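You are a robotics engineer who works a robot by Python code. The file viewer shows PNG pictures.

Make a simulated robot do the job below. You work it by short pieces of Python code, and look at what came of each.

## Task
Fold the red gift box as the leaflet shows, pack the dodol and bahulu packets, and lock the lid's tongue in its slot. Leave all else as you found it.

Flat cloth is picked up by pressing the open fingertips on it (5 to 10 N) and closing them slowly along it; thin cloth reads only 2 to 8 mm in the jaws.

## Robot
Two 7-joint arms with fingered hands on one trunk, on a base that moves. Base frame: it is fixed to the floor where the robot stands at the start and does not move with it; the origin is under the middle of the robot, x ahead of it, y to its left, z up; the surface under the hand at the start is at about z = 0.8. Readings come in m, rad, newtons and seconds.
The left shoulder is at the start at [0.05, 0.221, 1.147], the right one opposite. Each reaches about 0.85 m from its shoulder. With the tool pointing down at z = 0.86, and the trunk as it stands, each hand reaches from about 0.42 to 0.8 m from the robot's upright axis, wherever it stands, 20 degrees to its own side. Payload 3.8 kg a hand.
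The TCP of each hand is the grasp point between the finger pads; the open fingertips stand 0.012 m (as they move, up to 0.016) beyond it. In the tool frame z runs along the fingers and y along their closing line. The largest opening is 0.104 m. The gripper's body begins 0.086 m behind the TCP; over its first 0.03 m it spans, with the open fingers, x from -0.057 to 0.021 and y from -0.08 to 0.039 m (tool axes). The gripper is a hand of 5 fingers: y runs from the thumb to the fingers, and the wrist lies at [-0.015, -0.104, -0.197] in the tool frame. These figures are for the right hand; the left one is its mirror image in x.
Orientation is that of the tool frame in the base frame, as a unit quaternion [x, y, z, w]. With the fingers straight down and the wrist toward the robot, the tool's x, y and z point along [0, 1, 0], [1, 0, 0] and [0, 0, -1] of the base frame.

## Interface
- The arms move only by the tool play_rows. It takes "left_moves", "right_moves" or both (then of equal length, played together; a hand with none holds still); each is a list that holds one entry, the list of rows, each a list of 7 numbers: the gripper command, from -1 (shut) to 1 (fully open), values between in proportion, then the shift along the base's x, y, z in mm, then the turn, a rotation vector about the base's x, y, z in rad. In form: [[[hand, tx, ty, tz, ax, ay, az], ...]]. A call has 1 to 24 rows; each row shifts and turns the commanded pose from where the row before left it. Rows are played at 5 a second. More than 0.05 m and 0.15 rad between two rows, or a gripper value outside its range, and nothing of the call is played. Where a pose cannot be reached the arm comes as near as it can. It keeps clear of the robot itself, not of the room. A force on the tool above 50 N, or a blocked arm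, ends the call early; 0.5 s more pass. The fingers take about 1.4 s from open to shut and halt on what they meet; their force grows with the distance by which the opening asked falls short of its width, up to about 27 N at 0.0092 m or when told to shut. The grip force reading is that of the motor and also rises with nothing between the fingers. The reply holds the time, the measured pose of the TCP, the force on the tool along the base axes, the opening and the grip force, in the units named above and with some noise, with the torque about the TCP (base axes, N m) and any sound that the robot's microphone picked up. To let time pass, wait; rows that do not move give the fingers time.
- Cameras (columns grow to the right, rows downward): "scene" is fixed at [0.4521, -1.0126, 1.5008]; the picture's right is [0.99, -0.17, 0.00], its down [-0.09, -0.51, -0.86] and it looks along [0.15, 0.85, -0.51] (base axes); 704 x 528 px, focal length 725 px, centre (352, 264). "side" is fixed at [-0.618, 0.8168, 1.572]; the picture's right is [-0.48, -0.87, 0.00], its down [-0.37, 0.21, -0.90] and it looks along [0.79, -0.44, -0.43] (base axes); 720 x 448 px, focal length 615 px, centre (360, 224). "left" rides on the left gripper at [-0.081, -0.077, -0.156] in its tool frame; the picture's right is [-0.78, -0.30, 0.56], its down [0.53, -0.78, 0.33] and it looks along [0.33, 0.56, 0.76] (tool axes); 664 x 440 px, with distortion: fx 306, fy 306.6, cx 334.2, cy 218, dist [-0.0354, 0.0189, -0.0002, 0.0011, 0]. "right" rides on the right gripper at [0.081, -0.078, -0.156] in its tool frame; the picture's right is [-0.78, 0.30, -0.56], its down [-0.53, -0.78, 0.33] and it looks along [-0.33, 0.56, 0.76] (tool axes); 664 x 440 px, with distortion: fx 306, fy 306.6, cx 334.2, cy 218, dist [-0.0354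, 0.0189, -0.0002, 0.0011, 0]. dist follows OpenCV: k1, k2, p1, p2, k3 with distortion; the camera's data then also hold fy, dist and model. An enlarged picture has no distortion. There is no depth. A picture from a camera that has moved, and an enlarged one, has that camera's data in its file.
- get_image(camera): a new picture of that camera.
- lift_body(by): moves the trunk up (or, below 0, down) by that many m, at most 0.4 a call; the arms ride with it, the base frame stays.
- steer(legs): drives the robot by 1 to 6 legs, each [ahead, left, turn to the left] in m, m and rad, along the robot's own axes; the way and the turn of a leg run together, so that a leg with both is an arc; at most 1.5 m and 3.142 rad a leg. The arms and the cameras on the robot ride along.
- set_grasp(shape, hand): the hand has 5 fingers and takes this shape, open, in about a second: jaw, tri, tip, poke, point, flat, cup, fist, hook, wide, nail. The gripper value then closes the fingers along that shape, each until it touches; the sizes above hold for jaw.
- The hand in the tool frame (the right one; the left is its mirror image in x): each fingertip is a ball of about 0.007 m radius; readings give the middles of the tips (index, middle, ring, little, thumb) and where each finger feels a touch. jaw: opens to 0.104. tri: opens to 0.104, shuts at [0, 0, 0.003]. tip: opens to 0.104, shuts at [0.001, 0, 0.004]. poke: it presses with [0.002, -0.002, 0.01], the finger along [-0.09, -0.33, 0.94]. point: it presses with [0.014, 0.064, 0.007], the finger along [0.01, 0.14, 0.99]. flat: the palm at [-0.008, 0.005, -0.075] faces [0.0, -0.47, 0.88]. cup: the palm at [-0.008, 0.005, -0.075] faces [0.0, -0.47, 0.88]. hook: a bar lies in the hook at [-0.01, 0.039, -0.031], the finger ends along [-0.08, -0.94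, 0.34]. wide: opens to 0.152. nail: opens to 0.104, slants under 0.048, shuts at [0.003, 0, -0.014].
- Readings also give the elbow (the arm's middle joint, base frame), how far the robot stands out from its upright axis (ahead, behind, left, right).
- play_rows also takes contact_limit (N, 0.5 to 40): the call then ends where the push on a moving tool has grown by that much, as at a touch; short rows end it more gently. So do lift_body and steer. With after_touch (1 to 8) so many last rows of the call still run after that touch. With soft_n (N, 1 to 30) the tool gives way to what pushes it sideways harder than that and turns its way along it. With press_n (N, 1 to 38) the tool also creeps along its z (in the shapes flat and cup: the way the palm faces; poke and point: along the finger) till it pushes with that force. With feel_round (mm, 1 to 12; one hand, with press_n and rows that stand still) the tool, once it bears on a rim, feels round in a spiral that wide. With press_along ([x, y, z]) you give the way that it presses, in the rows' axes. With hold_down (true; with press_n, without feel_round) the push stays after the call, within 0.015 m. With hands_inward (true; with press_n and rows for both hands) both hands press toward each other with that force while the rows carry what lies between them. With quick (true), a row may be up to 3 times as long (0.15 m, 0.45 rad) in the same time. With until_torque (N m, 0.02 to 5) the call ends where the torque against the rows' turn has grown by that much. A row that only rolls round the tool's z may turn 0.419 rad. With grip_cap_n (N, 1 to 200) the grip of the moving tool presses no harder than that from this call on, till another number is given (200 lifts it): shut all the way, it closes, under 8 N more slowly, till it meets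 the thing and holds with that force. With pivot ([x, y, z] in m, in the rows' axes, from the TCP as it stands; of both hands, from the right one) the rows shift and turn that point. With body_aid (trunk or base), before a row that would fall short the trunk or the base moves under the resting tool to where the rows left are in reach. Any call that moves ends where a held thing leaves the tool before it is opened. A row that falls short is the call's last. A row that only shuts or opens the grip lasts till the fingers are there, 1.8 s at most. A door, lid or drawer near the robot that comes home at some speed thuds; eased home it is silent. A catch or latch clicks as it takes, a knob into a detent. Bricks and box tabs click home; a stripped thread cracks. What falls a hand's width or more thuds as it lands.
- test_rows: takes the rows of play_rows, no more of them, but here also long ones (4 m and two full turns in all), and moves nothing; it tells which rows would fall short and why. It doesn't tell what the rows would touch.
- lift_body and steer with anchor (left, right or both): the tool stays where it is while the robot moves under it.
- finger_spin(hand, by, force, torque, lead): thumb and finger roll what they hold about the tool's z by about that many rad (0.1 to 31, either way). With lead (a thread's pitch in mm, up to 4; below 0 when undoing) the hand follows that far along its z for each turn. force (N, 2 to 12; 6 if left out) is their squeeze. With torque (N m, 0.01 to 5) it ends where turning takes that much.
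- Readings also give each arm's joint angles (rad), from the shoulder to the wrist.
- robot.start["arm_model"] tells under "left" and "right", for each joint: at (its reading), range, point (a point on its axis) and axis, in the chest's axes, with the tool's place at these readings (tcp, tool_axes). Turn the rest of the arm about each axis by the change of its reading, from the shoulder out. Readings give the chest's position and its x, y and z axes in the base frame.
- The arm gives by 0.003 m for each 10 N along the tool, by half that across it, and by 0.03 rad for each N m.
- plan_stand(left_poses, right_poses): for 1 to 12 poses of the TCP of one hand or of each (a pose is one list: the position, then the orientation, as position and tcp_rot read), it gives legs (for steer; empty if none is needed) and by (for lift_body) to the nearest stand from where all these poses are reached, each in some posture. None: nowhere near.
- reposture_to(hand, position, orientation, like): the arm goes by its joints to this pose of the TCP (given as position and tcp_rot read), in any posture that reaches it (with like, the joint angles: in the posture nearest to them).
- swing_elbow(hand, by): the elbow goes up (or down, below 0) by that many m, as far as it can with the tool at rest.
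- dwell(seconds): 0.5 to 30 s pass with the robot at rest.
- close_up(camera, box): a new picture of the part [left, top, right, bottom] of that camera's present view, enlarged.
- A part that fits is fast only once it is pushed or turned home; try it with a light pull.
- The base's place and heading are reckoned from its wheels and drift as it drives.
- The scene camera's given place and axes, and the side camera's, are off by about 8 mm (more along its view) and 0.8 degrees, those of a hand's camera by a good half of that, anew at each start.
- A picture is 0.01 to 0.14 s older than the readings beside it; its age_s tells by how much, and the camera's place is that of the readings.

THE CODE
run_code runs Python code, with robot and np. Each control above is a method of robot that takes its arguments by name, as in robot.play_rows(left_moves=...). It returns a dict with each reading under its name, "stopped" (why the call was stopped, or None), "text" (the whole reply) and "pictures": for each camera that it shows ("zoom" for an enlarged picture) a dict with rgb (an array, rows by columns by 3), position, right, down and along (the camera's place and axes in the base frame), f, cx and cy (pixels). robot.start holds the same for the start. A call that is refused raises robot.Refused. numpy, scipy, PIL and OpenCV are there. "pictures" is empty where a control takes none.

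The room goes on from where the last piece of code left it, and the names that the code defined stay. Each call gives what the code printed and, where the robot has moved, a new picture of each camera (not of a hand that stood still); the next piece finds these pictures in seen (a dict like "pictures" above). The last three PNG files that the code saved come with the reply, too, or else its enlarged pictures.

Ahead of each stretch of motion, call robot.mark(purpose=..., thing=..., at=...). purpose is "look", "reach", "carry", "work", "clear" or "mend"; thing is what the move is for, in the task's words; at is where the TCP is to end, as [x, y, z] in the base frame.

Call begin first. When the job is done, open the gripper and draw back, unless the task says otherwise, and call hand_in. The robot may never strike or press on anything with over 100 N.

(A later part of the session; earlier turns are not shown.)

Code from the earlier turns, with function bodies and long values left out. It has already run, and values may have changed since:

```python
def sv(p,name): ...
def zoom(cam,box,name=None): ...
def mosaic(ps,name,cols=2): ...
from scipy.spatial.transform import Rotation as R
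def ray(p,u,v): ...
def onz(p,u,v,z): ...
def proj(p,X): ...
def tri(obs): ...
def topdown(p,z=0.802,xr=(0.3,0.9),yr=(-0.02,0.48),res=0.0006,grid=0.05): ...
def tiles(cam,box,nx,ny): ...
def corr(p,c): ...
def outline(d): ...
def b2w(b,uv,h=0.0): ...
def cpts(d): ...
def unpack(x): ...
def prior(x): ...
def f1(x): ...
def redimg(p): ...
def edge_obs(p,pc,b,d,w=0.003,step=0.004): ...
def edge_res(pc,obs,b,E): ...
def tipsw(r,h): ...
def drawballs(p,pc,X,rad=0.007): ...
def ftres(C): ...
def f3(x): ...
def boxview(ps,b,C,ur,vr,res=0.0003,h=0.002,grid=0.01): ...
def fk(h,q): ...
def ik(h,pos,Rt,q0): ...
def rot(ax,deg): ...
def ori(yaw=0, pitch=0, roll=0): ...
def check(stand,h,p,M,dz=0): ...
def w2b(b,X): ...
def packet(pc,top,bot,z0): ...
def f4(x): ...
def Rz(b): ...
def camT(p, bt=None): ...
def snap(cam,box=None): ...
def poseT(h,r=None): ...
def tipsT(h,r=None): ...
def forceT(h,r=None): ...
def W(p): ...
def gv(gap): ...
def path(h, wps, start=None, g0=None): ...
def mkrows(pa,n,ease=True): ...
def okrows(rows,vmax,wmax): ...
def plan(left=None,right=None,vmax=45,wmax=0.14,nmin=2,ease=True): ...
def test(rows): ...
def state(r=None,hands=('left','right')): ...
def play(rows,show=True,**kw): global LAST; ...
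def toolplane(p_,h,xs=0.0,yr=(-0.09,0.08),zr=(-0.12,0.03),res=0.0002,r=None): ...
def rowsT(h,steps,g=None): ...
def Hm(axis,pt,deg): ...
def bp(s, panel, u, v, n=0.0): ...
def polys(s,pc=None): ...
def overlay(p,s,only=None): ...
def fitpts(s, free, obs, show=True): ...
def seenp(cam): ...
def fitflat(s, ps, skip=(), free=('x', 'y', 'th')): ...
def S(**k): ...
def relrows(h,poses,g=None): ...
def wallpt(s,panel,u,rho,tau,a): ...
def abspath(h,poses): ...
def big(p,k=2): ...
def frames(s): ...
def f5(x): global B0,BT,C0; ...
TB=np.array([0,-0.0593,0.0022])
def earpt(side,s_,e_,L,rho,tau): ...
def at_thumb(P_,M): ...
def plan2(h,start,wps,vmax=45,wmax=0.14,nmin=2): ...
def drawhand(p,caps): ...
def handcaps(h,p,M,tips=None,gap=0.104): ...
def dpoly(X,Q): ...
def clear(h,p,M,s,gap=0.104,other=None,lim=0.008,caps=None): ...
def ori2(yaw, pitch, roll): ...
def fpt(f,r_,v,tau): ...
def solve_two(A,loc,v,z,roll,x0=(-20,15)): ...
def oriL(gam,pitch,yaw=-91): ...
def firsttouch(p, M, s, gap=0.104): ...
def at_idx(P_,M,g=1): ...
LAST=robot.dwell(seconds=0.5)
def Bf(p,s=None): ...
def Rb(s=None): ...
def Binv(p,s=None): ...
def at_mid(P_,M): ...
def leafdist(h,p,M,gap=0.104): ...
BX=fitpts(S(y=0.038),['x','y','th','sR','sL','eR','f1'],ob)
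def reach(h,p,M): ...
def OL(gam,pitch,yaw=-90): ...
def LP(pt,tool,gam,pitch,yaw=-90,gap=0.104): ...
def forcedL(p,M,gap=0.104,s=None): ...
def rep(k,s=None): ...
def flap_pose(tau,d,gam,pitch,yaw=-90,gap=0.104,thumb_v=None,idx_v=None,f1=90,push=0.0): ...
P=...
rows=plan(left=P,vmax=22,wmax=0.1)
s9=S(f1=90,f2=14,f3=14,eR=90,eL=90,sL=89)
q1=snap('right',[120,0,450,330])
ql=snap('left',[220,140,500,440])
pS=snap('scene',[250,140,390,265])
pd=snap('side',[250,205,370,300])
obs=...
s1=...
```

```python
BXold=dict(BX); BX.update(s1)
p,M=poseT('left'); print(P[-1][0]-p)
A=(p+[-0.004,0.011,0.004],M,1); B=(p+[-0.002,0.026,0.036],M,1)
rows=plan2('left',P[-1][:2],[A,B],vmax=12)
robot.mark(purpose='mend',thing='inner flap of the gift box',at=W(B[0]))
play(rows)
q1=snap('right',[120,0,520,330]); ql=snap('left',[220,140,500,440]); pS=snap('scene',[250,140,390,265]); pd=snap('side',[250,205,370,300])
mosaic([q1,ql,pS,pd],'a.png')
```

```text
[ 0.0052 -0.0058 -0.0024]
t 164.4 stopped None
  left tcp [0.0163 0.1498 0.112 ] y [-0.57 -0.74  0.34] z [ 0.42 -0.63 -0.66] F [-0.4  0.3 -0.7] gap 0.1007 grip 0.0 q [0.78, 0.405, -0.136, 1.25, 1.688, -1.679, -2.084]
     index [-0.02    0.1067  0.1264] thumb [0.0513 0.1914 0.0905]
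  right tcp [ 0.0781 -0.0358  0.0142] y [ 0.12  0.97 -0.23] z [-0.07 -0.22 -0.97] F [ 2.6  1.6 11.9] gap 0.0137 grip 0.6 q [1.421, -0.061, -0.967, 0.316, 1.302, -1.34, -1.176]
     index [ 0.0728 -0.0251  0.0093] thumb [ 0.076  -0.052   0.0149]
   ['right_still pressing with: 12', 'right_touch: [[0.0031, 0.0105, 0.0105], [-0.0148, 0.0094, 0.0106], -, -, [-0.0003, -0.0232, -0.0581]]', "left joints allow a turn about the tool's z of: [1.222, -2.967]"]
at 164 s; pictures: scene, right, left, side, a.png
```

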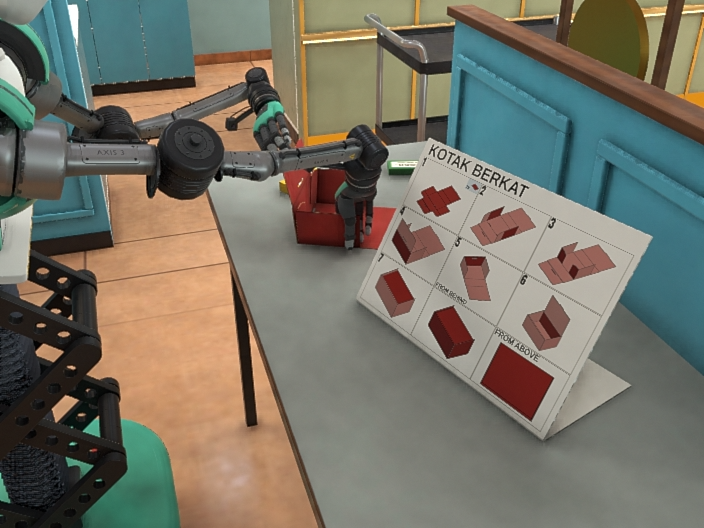

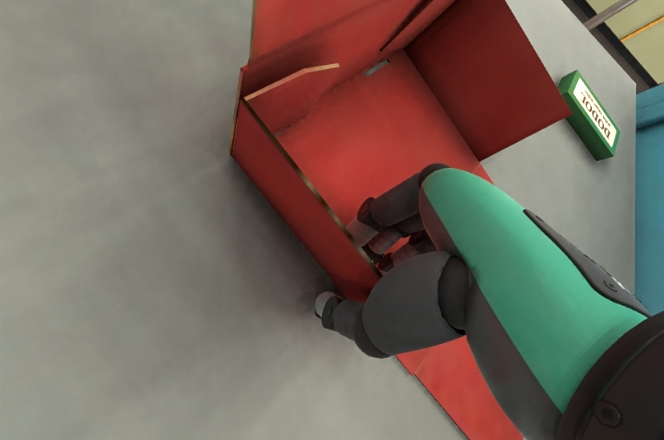

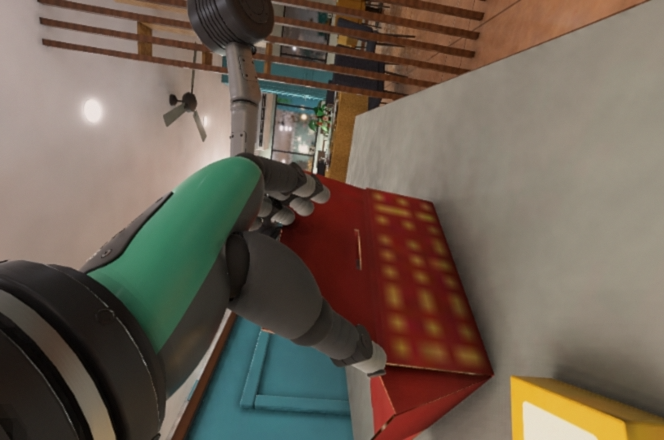

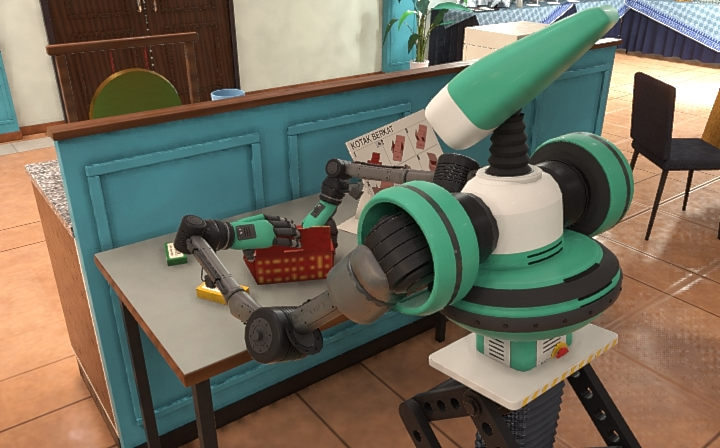

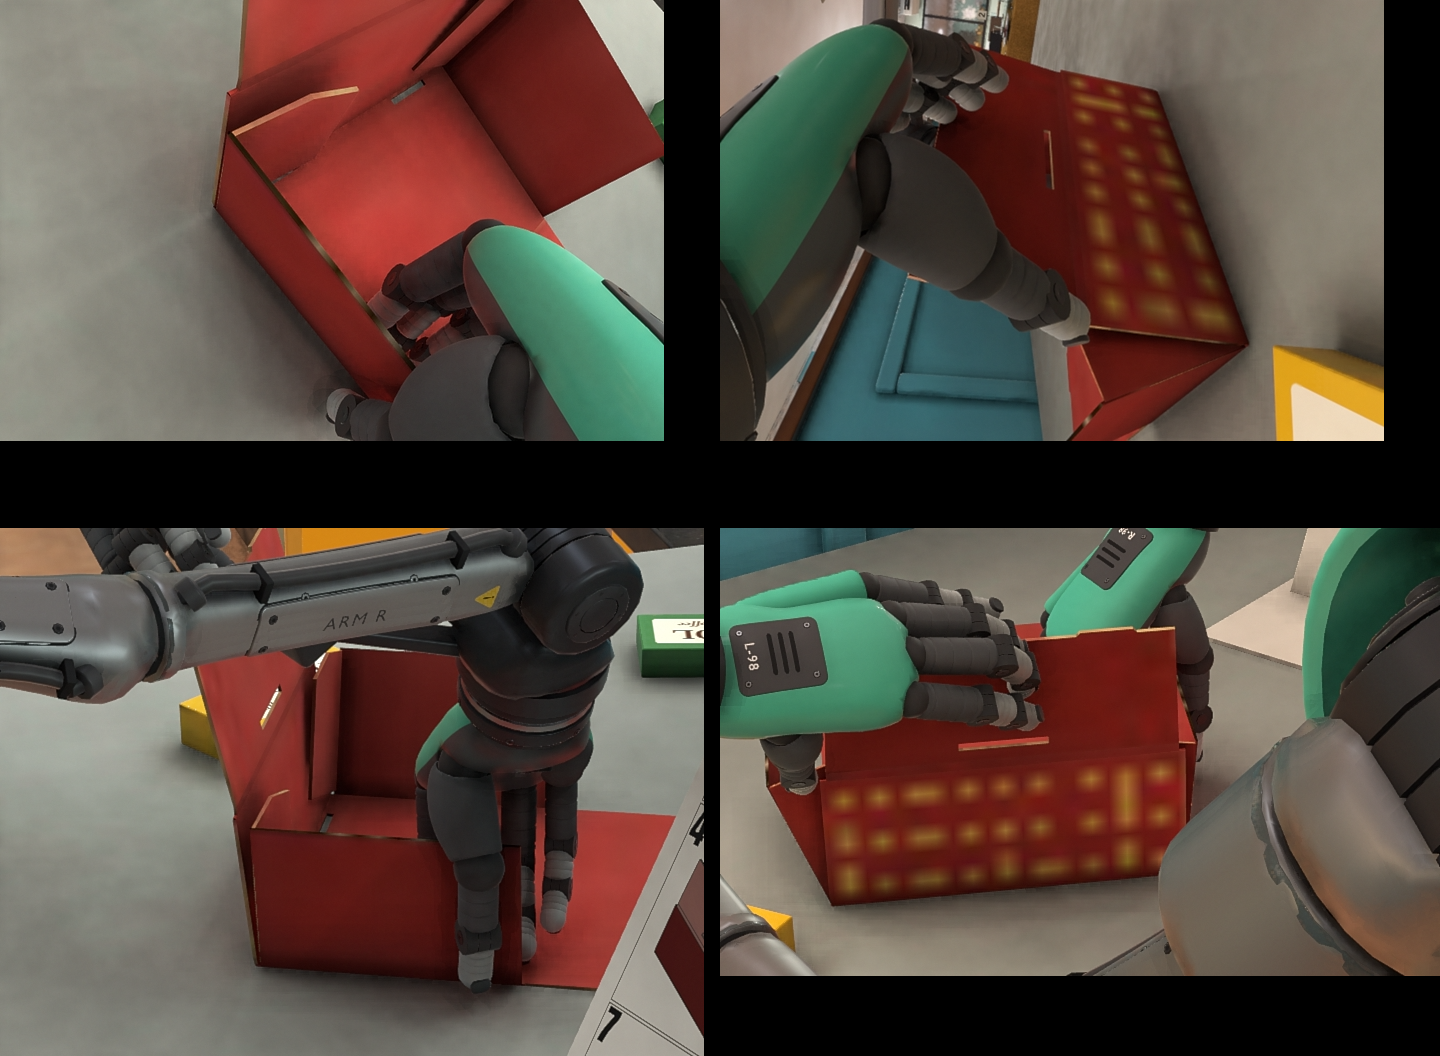

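```python
qr=snap('right')
obs=[(q1,'sR',-60,-166.2,231,135),(q1,'eR',-114.9,-152.9,358,90),(qr,'sL',62.5,166.2,570,116),(q1,'sL',62.5,90.5,543,217),(q1,'front',-138,-91.5,229,93),(q1,'front',-62.5,-91.5,215,206),(q1,'floor',-56,67.5,426,84),(q1,'eL',-114.9,93,411,69),
(ql,'front',-62.5,91.5,528,344),(ql,'front',-62.5,-91.5,437,91),(ql,'front',-138,-91.5,340,72),(ql,'sL',-60,166.2,381,402),(ql,'inner',-217.2,85.5,187,275),
(pS,'front',-62.5,-91.5,257,437),(pS,'sR',-60,-166.2,252,299),(pS,'sR',62.5,-166.2,520,319),(pS,'sR',62.5,-90.5,522,455),(pS,'front',-138,-91.5,235,289),(pS,'eR',-114.9,-152.9,288,264),(pS,'sL',-60,166.2,340,120),
(pd,'front',-62.5,91.5,112,377),(pd,'inner',-217.2,-85.5,455,102),(pd,'front',-138,-91.5,460,224),(pd,'sL',-60,166.2,47,257)]
s1=fitpts(S(th=-24,x=0.075,y=0.06,z=0,rx=0,ry=0,f1=82,f2=0,f3=0,eR=100,eL=90,sR=88,sL=66),['x','y','th','sR','sL','eR','eL','f1','f2'],obs)
mosaic([overlay(x,s1) for x in(q1,ql,pS,pd)],'a.png')
print([Binv(t,s1).round(4) for t in tipsT('left')]); print([Binv(t,s1).round(4) for t in tipsT('right')])
print(clear('left',*poseT('left'),s1,lim=0.02)); print('lid corner',bp(s1,'lid',250,-87.6),bp(s1,'lid',130,-88.5))
```

```text
{'x': 0.089, 'y': 0.0625, 'th': -27.3163, 'sR': 84.1846, 'sL': 69.3765, 'eR': 94.636, 'eL': 85.4787, 'f1': 84.4742, 'f2': -6.7519} res mm [-0.3 -1.   0.8 -0.7  2.2 -1.9 -0.   0.4  0.6  0.5  0.   0.5  0.1  0.3
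  0.3 -0.2 -1.3 -0.4 -1.6 -0.2  0.2 -1.1 -0.6  0.6  0.3  0.1  0.4 -0.1
 -0.3  0.6 -0.3 -0.2 -0.6  0.7  0.4  1.1  0.4 -1.1  0.1  0.  -1.1  1.
 -0.8  0.2  1.8  0.3  1.2  0.2]
[array([-0.1171, -0.0108,  0.1264]), array([-0.1041, -0.0108,  0.1369]), array([-0.0943, -0.0092,  0.1498]), array([-0.0947,  0.0037,  0.1733]), array([-0.0926,  0.0972,  0.0905])]
[array([ 0.0258, -0.0853,  0.0093]), array([ 0.0418, -0.0794,  0.0077]), array([ 0.0577, -0.0746,  0.0112]), array([ 0.0704, -0.0656,  0.0217]), array([ 0.0411, -0.1078,  0.0149])]
{'ring0/inner': 0, 'middle0/inner': 13, 'little0/inner': 14, 'thumb0/inner': 14, 'thumb0/strip': 18, 'thumb0/front': 20}
lid corner [ 0.2709 -0.13    0.001 ] [ 0.1639 -0.0757  0.001 ]
at 164 s; pictures: a.png
```

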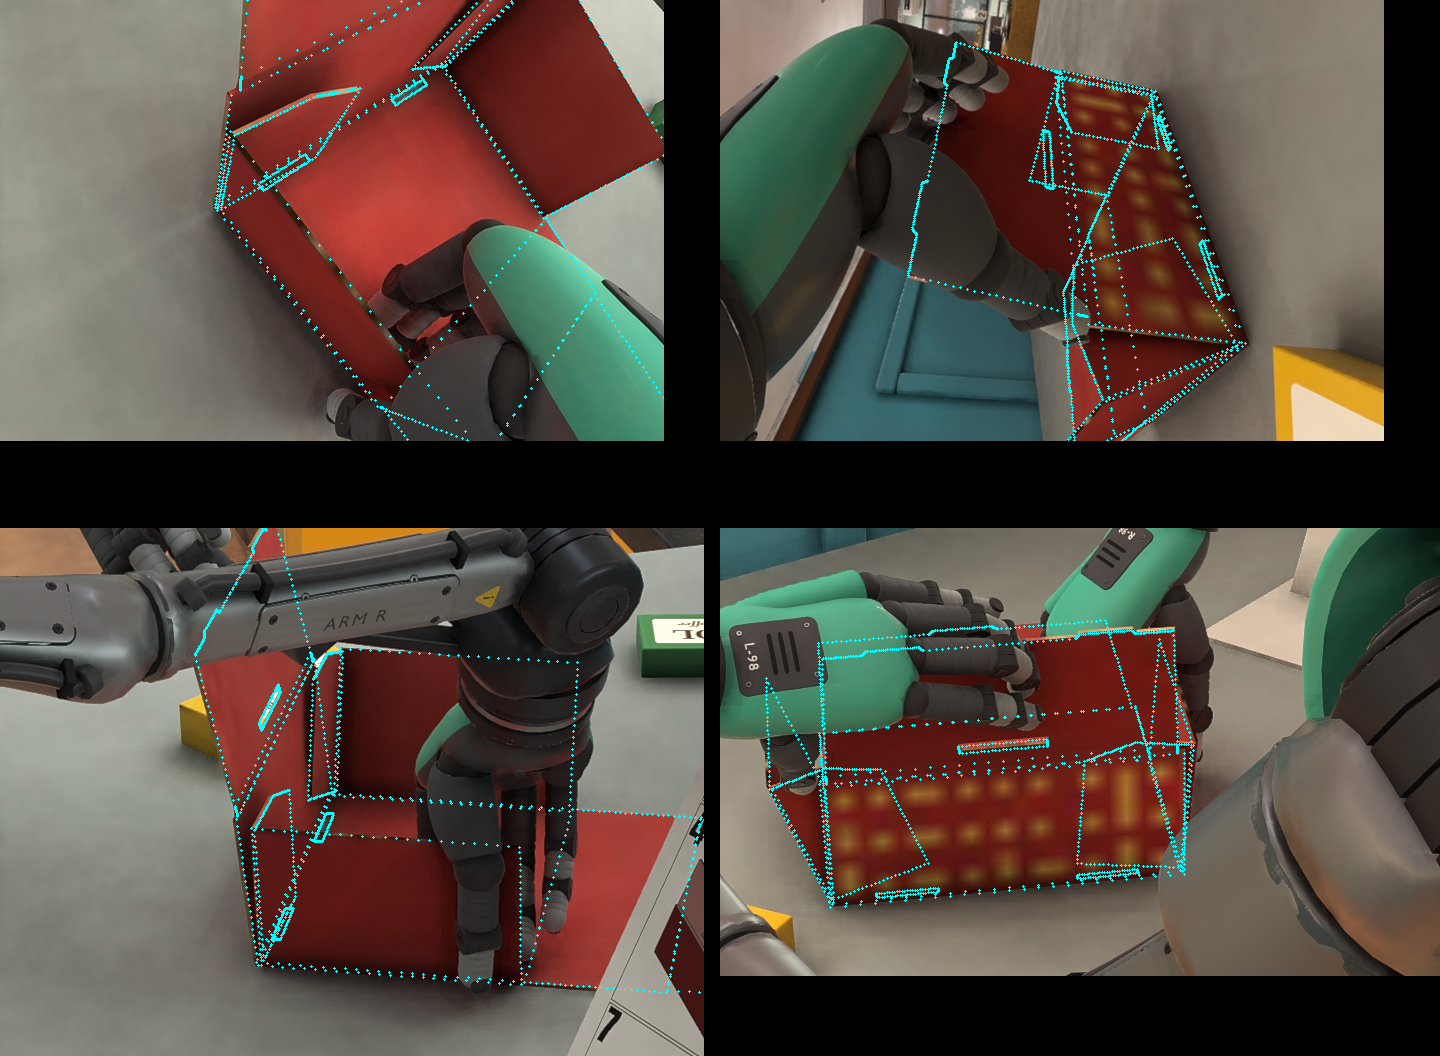

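```python
BX.update(s1); RG=np.array([0.028,0.060,0.0])
sN=S(x=0.055,y=0.058,th=-7)
def LPs(s,pt,tool,gam,pitch,yaw=-90,gap=0.104):
    M=Rb(s)@oriL(gam,pitch,yaw); t=np.array(tool,float).copy(); t[1]-=np.sign(t[1])*(0.104-gap)/2
    return (Bf(pt,s)-M@t,M,gv(gap))
print(Binv(tipsT('left')[2]))
A=LPs(BX,[-0.0925,-0.008,0.128],RG,49,25,-76); B=LPs(BX,[-0.088,-0.009,0.102],RG,49,22,-74); C=LPs(sN,[-0.088,0.026,0.097],RG,46,21,-90)
for k in(A,B,C): print(k[0],(k[0]+k[1]@TB).round(3),clear('left',*k[:2],BX,lim=0.01))
for f1 in(84,78,70): print(f1,clear('left',*C[:2],dict(sN,f1=f1),lim=0.01))
for th,x,y in((-20,0.077,0.062),(-13,0.065,0.06)): print(th,clear('left',*C[:2],dict(sN,th=th,x=x,y=y),lim=0.01))
rows=plan(left=[A,B,C],vmax=18,wmax=0.1); test(rows)
```

```text
[-0.0943 -0.0092  0.1498]
[0.0164 0.1506 0.0902] [0.048 0.197 0.072] {'ring0/inner': 4, 'little0/inner': 4}
[0.0162 0.1498 0.0661] [0.045 0.199 0.05 ] {'ring0/inner': 5, 'little0/inner': 6}
[-0.0263  0.1506  0.0619] [-0.003  0.203  0.046] {}
84 {'little0/inner': 2, 'ring0/inner': 5}
78 {'little0/inner': -7, 'ring0/inner': -5, 'little1/inner': -1, 'palm/inner': 6, 'middle0/inner': 8, 'ring1/inner': 9, 'middle0/strip': 10}
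70 {'ring1/inner': -9, 'ring0/inner': -9, 'palm/inner': -5, 'middle0/inner': -4, 'middle0/strip': 1, 'little1/inner': 1, 'little0/inner': 4, 'middle0/front': 6, 'middle1/inner': 6}
-20 {}
-13 {}
10 rows: every row is in reach
left fingertips at the last pose, as now bent (base frame): [[0.513, 0.309, 0.873], [0.525, 0.308, 0.884], [0.534, 0.309, 0.899], [0.532, 0.318, 0.922], [0.544, 0.419, 0.848]]
at 164 s; pictures: scene, side
```

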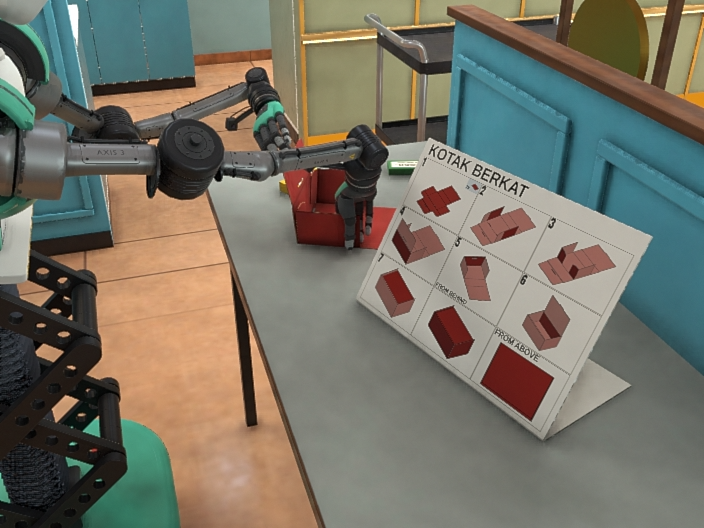

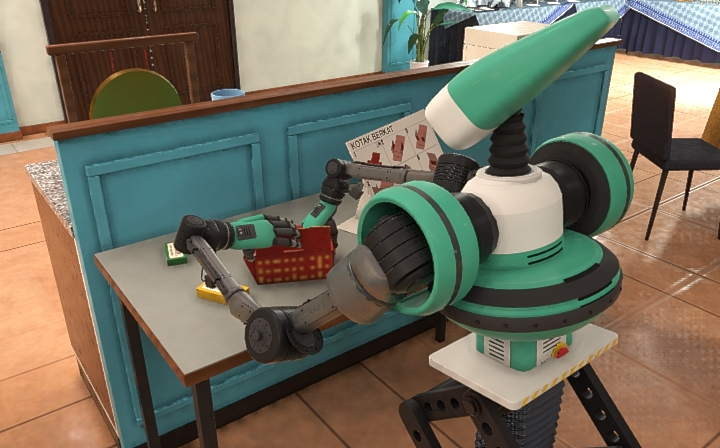

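```python
A=LPs(BX,[-0.0875,-0.008,0.128],RG,50,25,-76); B=LPs(BX,[-0.085,-0.009,0.102],RG,49,22,-74); C=LPs(sN,[-0.092,0.026,0.097],RG,46,21,-90)
rows=plan(left=[A,B,C],vmax=18,wmax=0.1)
robot.mark(purpose='mend',thing='inner flap of the gift box',at=W(C[0]))
play(rows)
pd=snap('side',[250,205,370,300]); pS=snap('scene',[250,140,390,265])
mosaic([pd,overlay(pS,BX)],'a.png')
```

```text
t 167.1 stopped None
  left tcp [-0.0286  0.1525  0.0626] y [-0.37 -0.89  0.25] z [ 0.62 -0.44 -0.64] F [-0.2 -1.2 -0.9] gap 0.1007 grip 0.0 q [0.335, 0.438, -0.019, 1.731, 1.538, -1.354, -2.0]
     index [-0.0528  0.1004  0.0712] thumb [-0.0046  0.2034  0.0468]
  right tcp [ 0.0779 -0.0358  0.0141] y [ 0.12  0.97 -0.23] z [-0.07 -0.22 -0.97] F [ 2.1  0.9 11.8] gap 0.0137 grip 0.4 q [1.419, -0.061, -0.967, 0.318, 1.302, -1.34, -1.176]
     index [ 0.0726 -0.025   0.0092] thumb [ 0.0758 -0.052   0.0148]
   ['right_still pressing with: 12', 'right_touch: [[0.0031, 0.0095, 0.0107], [-0.0143, 0.0091, 0.0096], -, -, [-0.0008, -0.0227, -0.0583]]', "left joints allow a turn about the tool's z of: [3.665, -1.571]"]
at 167 s; pictures: scene, left, side, a.png
```

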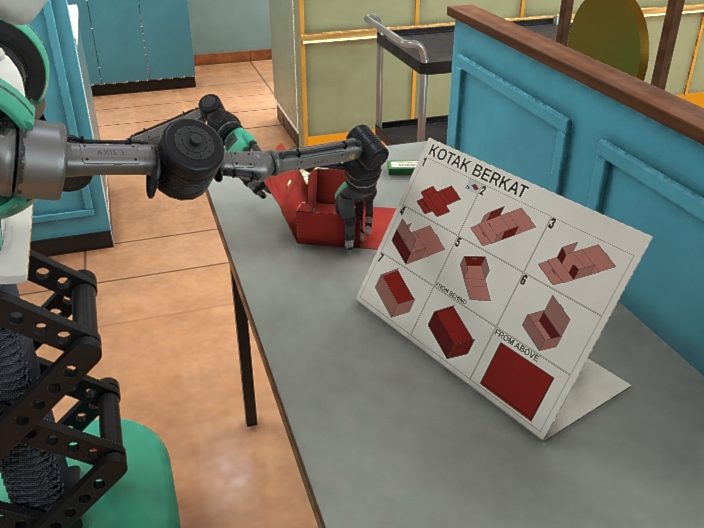

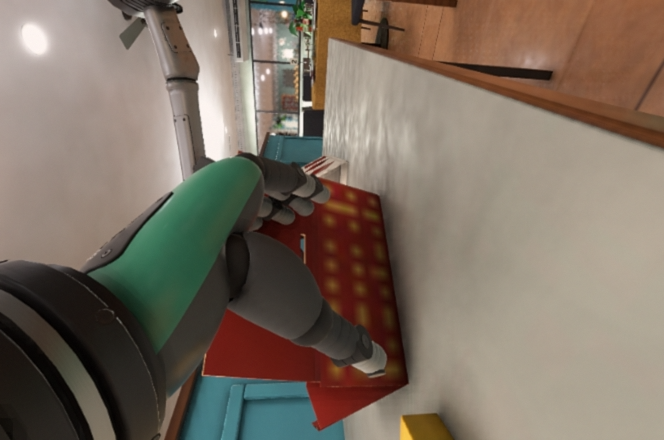

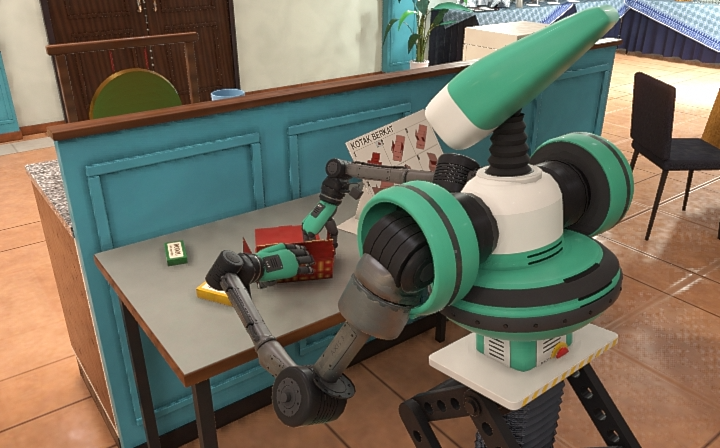

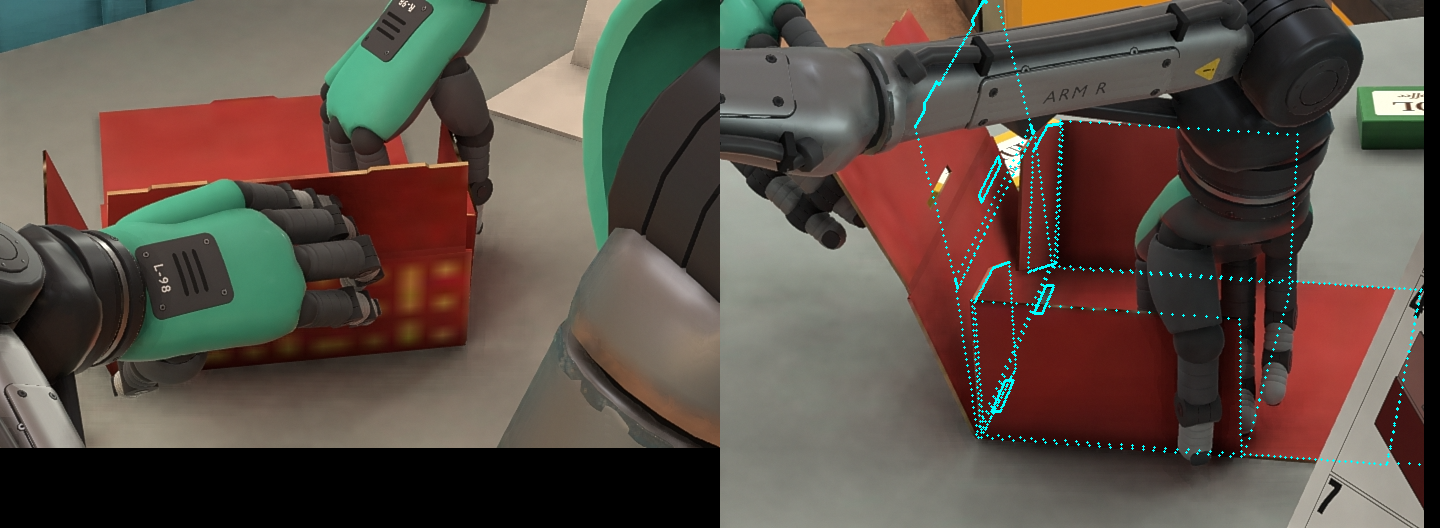

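```python
p,M=poseT('right'); tm=tipsT('right')[1]
Mt=ori(83,-0.5); print(M.round(3),Mt.round(3))
rv=R.from_matrix(Mt@M.T).as_rotvec(); poses=[]
gs=[0.024,0.024,0.019,0.014,0.009,0.004,0,0]; fr=[0,0.2,0.45,0.7,0.9,1,1,1]
for g,f in zip(gs,fr):
    Q=R.from_rotvec(rv*f).as_matrix(); poses.append((tm+Q@(p-tm)+f*np.array([0.001,0.001,0]),Q@M,gv(g)))
rows=relrows('right',poses); print(np.round(rows['right'],3)); print(reach('right',*poses[-1][:2])[:200], leafdist if 0 else '', clear('right',*poses[-1][:2],sN,gap=0.002,lim=0.02))
```

```text
[[-0.99   0.117 -0.073]
 [ 0.13   0.967 -0.221]
 [ 0.044 -0.228 -0.973]] [[-0.993  0.122 -0.001]
 [ 0.122  0.993 -0.009]
 [ 0.    -0.009 -1.   ]]
[[-0.538  0.127 -0.058 -0.543  0.044 -0.008  0.001]
 [-0.635  0.165 -0.039 -0.696  0.056 -0.01   0.001]
 [-0.731  0.172  0.001 -0.713  0.056 -0.01   0.001]
 [-0.827  0.143  0.029 -0.582  0.044 -0.008  0.001]
 [-0.923  0.073  0.024 -0.294  0.022 -0.004  0.   ]
 [-1.     0.     0.     0.     0.     0.     0.   ]
 [-1.     0.     0.     0.     0.     0.     0.   ]]
every row is in reach
right fingertips at the last pose, as now bent (base frame): [[0.654, 0.201, 0.802], [0.671, 0.202, 0.802], [0.687, 0.2, 0.805], [0.702, 0.203, 0.817], [0.66, 0.174, 0.803]]  {'middle0/floor': -1, 'thumb2/sR': -1, 'thumb0/sR': -1, 'index0/floor': 0, 'thumb1/sR': 0, 'thumb3/sR': 0, 'index0/sR': 1, 'middle0/table': 1, 'middle0/sR': 2, 'index0/table': 2, 'thumb0/table': 2, 'ring0/floor': 3, 'thumb0/floor': 3, 'ring0/back': 3, 'ring0/sR': 3, 'ring0/table': 5, 'middle0/back': 12, 'little0/sR': 14, 'palm/sR': 16, 'wrist/leaflet': 19}
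at 167 s; pictures: scene, side
```

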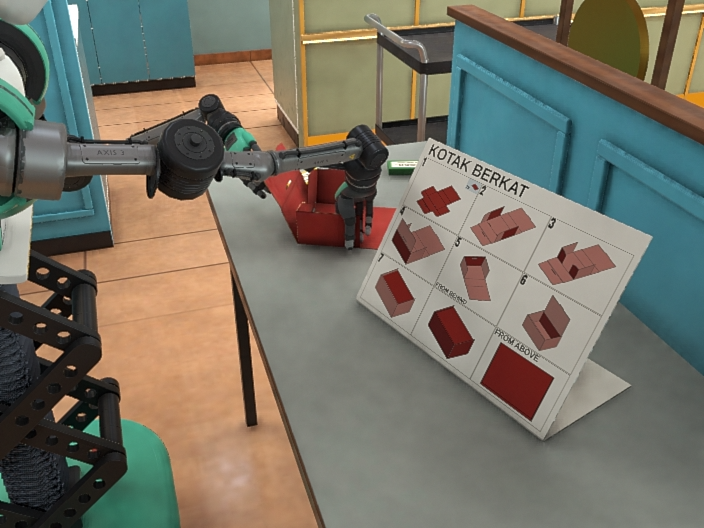

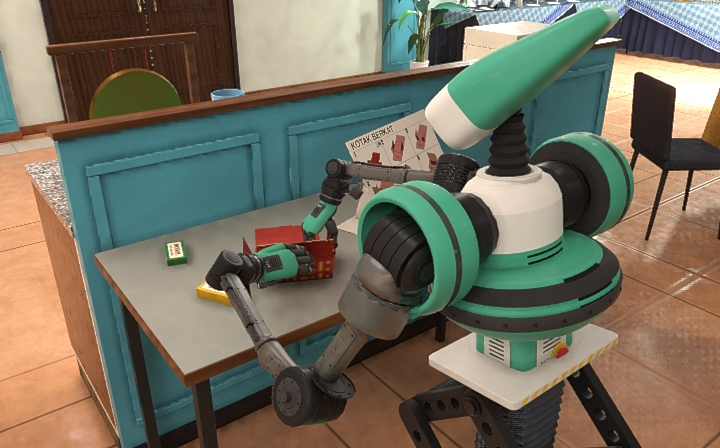

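```python
Mt=rot('z',-7)@rot('y',2.6)@rot('z',7)@ori(83,-0.5)
rv=R.from_matrix(Mt@M.T).as_rotvec(); poses=[]
for g,f in zip(gs,fr):
    Q=R.from_rotvec(rv*f).as_matrix(); poses.append((tm+Q@(p-tm)+f*np.array([0.001,0.001,0]),Q@M,gv(g)))
robot.mark(purpose='mend',thing='right side wall of the gift box',at=W(poses[-1][0]))
play(relrows('right',poses),press_n=3,press_along=[0,0,-1],grip_cap_n=20)
if not LAST['stopped']: play(rowsT('right',[(0,0,0)]*3),press_n=9,press_along=[0,0,-1],hold_down=True)
print(LAST['right_fingertips'])
q1=snap('right',[120,0,520,330]); ql=snap('left',[220,140,500,440]); pS=snap('scene',[250,140,390,265]); pd=snap('side',[240,205,360,300])
mosaic([q1,ql,pS,pd],'a.png')
```

```text
t 168.8 stopped None
  left tcp [-0.0285  0.1502  0.062 ] y [-0.38 -0.89  0.25] z [ 0.63 -0.44 -0.64] F [-0.5  0.3 -0.5] gap 0.1007 grip 0.0 q [0.337, 0.436, -0.021, 1.73, 1.539, -1.354, -2.0]
     index [-0.0527  0.0981  0.0706] thumb [-0.0044  0.2011  0.0462]
  right tcp [ 0.0781 -0.0398  0.0127] y [ 0.12  0.99 -0.01] z [-0.06 -0.01 -1.  ] F [0.5 0.3 2.2] gap 0.0078 grip 20.7 q [1.295, 0.093, -0.848, 0.539, 1.401, -1.321, -1.215]
     index [ 0.0723 -0.0288  0.01  ] thumb [ 0.0762 -0.0419  0.0132]
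   ['left_mean force: [0.03, -0.22, -0.22]', 'right_mean force: [0.46, 0.18, 3.07]', 'right_touch: [[0.0073, 0.0069, 0.0048], [-0.0087, 0.0014, 0.0012], -, -, [0.0007, 0.0017, 0.0001]]', "right joints allow a turn about the tool's z of: [2.618, 0.0]"]
t 170.2 stopped None
  left tcp [-0.029   0.1501  0.0621] y [-0.38 -0.89  0.25] z [ 0.63 -0.44 -0.64] F [-0.4  0.4  0.3] gap 0.1007 grip 0.0 q [0.337, 0.436, -0.021, 1.73, 1.539, -1.354, -2.0]
     index [-0.0532  0.0979  0.0707] thumb [-0.0049  0.201   0.0463]
  right tcp [ 0.0781 -0.0393  0.0125] y [ 0.12  0.99 -0.01] z [-0.05 -0.   -1.  ] F [ 0.7 -0.6  9. ] gap 0.0075 grip 19.4 q [1.292, 0.094, -0.846, 0.546, 1.4, -1.316, -1.211]
     index [ 0.0723 -0.0283  0.0098] thumb [ 0.0762 -0.0414  0.013 ]
   ['left_mean force: [-0.06, 0.03, -0.1]', 'right_mean force: [0.52, -0.95, 7.73]', 'right_still pressing with: 9', 'right_touch: [[0.0062, 0.0069, 0.0058], [-0.0092, 0.0002, 0.002], -, -, [0.0008, 0.0005, -0.0001]]', "right joints allow a turn about the tool's z of: [2.618, 0.0]"]
[[0.007, 0.0102, 0.0029], [-0.0114, 0.0066, 0.001], [-0.0269, 0.006, 0.0005], [-0.0439, 0.0082, -0.0119], [0.0017, -0.0024, -0.0004]]
at 170 s; pictures: scene, right, side, a.png
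```

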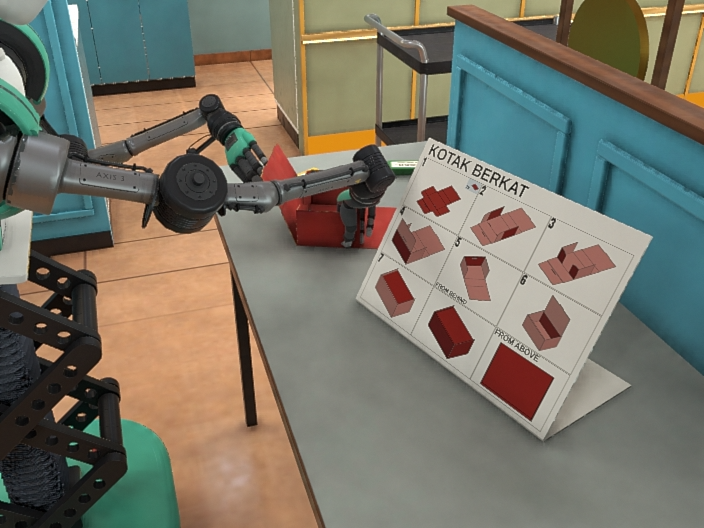

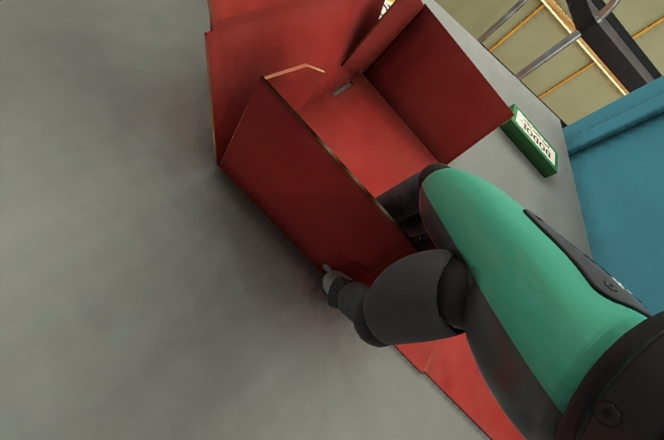

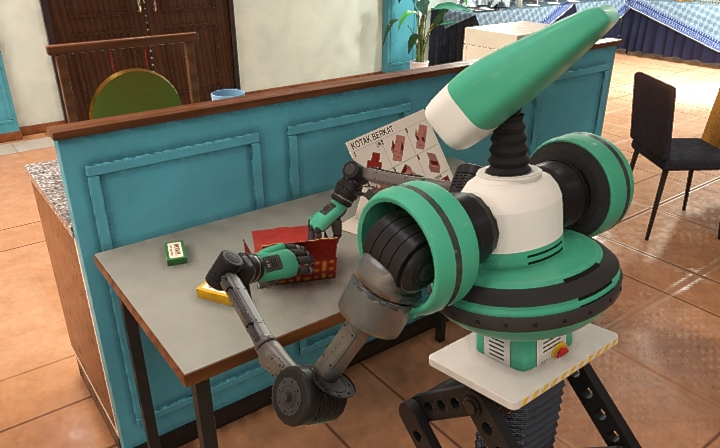

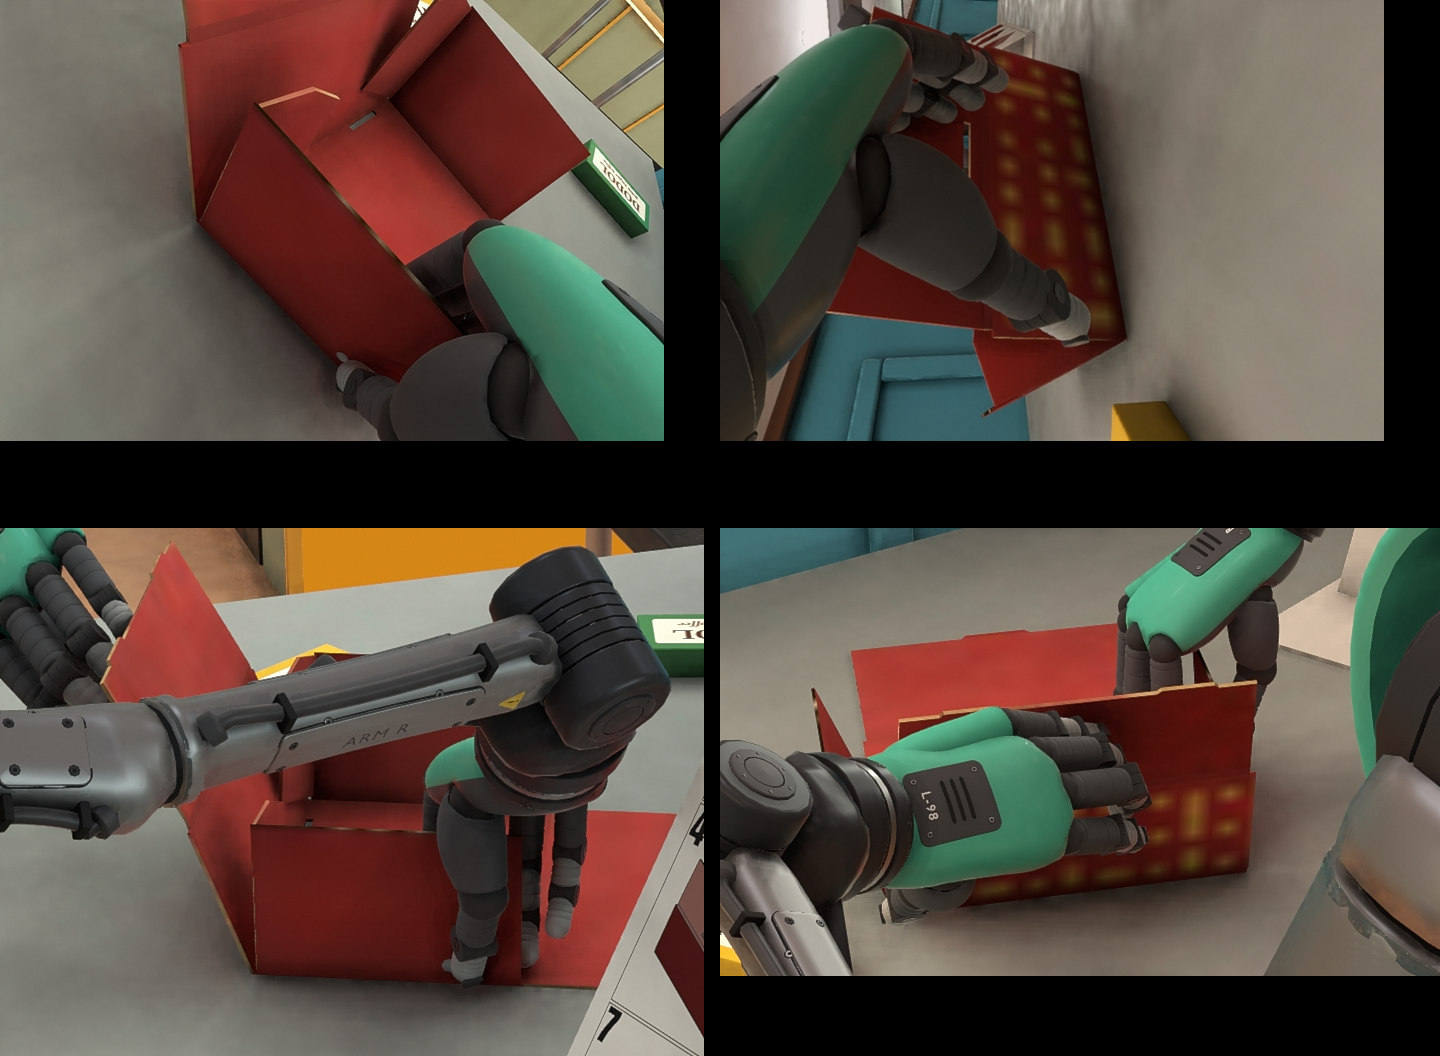

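```python
obs=[(q1,'sR',-60,-166.2,254,104),(q1,'eR',-114.9,-152.9,339,98),(q1,'eR',-90,-164.8,314,90),(q1,'sL',62.5,166.2,589,153),(q1,'sL',62.5,90.5,500,219),(q1,'front',-138,-91.5,180,44),(q1,'front',-62.5,-91.5,196,222),(q1,'floor',-56,67.5,376,114),(q1,'sL',-60,166.2,471,7),(q1,'eL',-114.9,93,362,90),
(ql,'front',-62.5,91.5,406,338),(ql,'front',-62.5,-91.5,358,72),(ql,'sL',-60,166.2,262,415),(ql,'front',-138,91.5,272,338),
(pS,'front',-62.5,-91.5,252,445),(pS,'sR',-60,-166.2,252,298),(pS,'sR',62.5,-166.2,521,310),(pS,'sR',62.5,-90.5,521,455),(pS,'front',-138,-91.5,187,308),(pS,'inner',-217.2,-85.5,102,152),(pS,'inner',-217.2,85.5,173,16),
(pd,'front',-62.5,-91.5,526,343),(pd,'inner',-217.2,-85.5,536,155),(pd,'inner',-217.2,85.5,179,193),(pd,'lid',250,87.6,132,124)]
s1=fitpts(S(th=-24,f1=66,sR=95),['x','y','th','sR','sL','eR','eL','f1','f2'],obs)
mosaic([overlay(x,s1) for x in(q1,ql,pS,pd)],'a.png')
print([Binv(t,s1).round(4) for t in tipsT('left')]); print([Binv(t,s1).round(4) for t in tipsT('right')])
print(clear('left',*poseT('left'),s1,lim=0.02)); print(clear('right',*poseT('right'),dict(s1,f1=90,f2=45,f3=45),gap=0.004,lim=0.008))
```

```text
{'x': 0.0822, 'y': 0.0613, 'th': -24.1138, 'sR': 91.3091, 'sL': 68.4033, 'eR': 95.528, 'eL': 81.8263, 'f1': 69.2134, 'f2': -6.0667} res mm [-0.9 -0.5  0.3 -0.   0.2 -0.6  1.4 -0.1 -3.7  4.2 -0.6  0.2 -0.1 -1.
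  0.4 -0.4  0.7 -1.   0.2 -0.1  0.4  0.4  0.2  1.   5.7 -1.8  1.8 -1.
  0.8 -0.5 -0.3 -0.3 -0.  -0.6 -0.7  0.8  1.1 -1.   1.1  1.  -0.1 -1.8
 -0.   1.  -0.5  0.6 -0.3  1.  -1.6 -0.2]
[array([-0.1386, -0.0219,  0.0707]), array([-0.1264, -0.0203,  0.0819]), array([-0.1178, -0.0179,  0.0956]), array([-0.122 , -0.0079,  0.1201]), array([-0.1366,  0.0919,  0.0463])]
[array([ 0.0275, -0.0858,  0.0098]), array([ 0.0463, -0.0838,  0.0108]), array([ 0.0613, -0.0799,  0.0105]), array([ 0.0774, -0.0725,  0.022 ]), array([ 0.0364, -0.0962,  0.013 ])]
{'little0/inner': 1, 'ring0/inner': 6, 'little1/inner': 12}
{'index1/inner': -5, 'index0/sR': -5, 'middle0/floor': -1, 'middle0/sR': 1, 'middle0/table': 1, 'index0/floor': 2, 'ring0/floor': 2, 'ring0/back': 3, 'thumb0/table': 3, 'palm/inner': 4, 'thumb0/sR': 4, 'index0/table': 4, 'ring0/table': 4, 'thumb0/floor': 7, 'thumb1/sR': 7, 'ring0/sR': 7}
at 170 s; pictures: a.png
```

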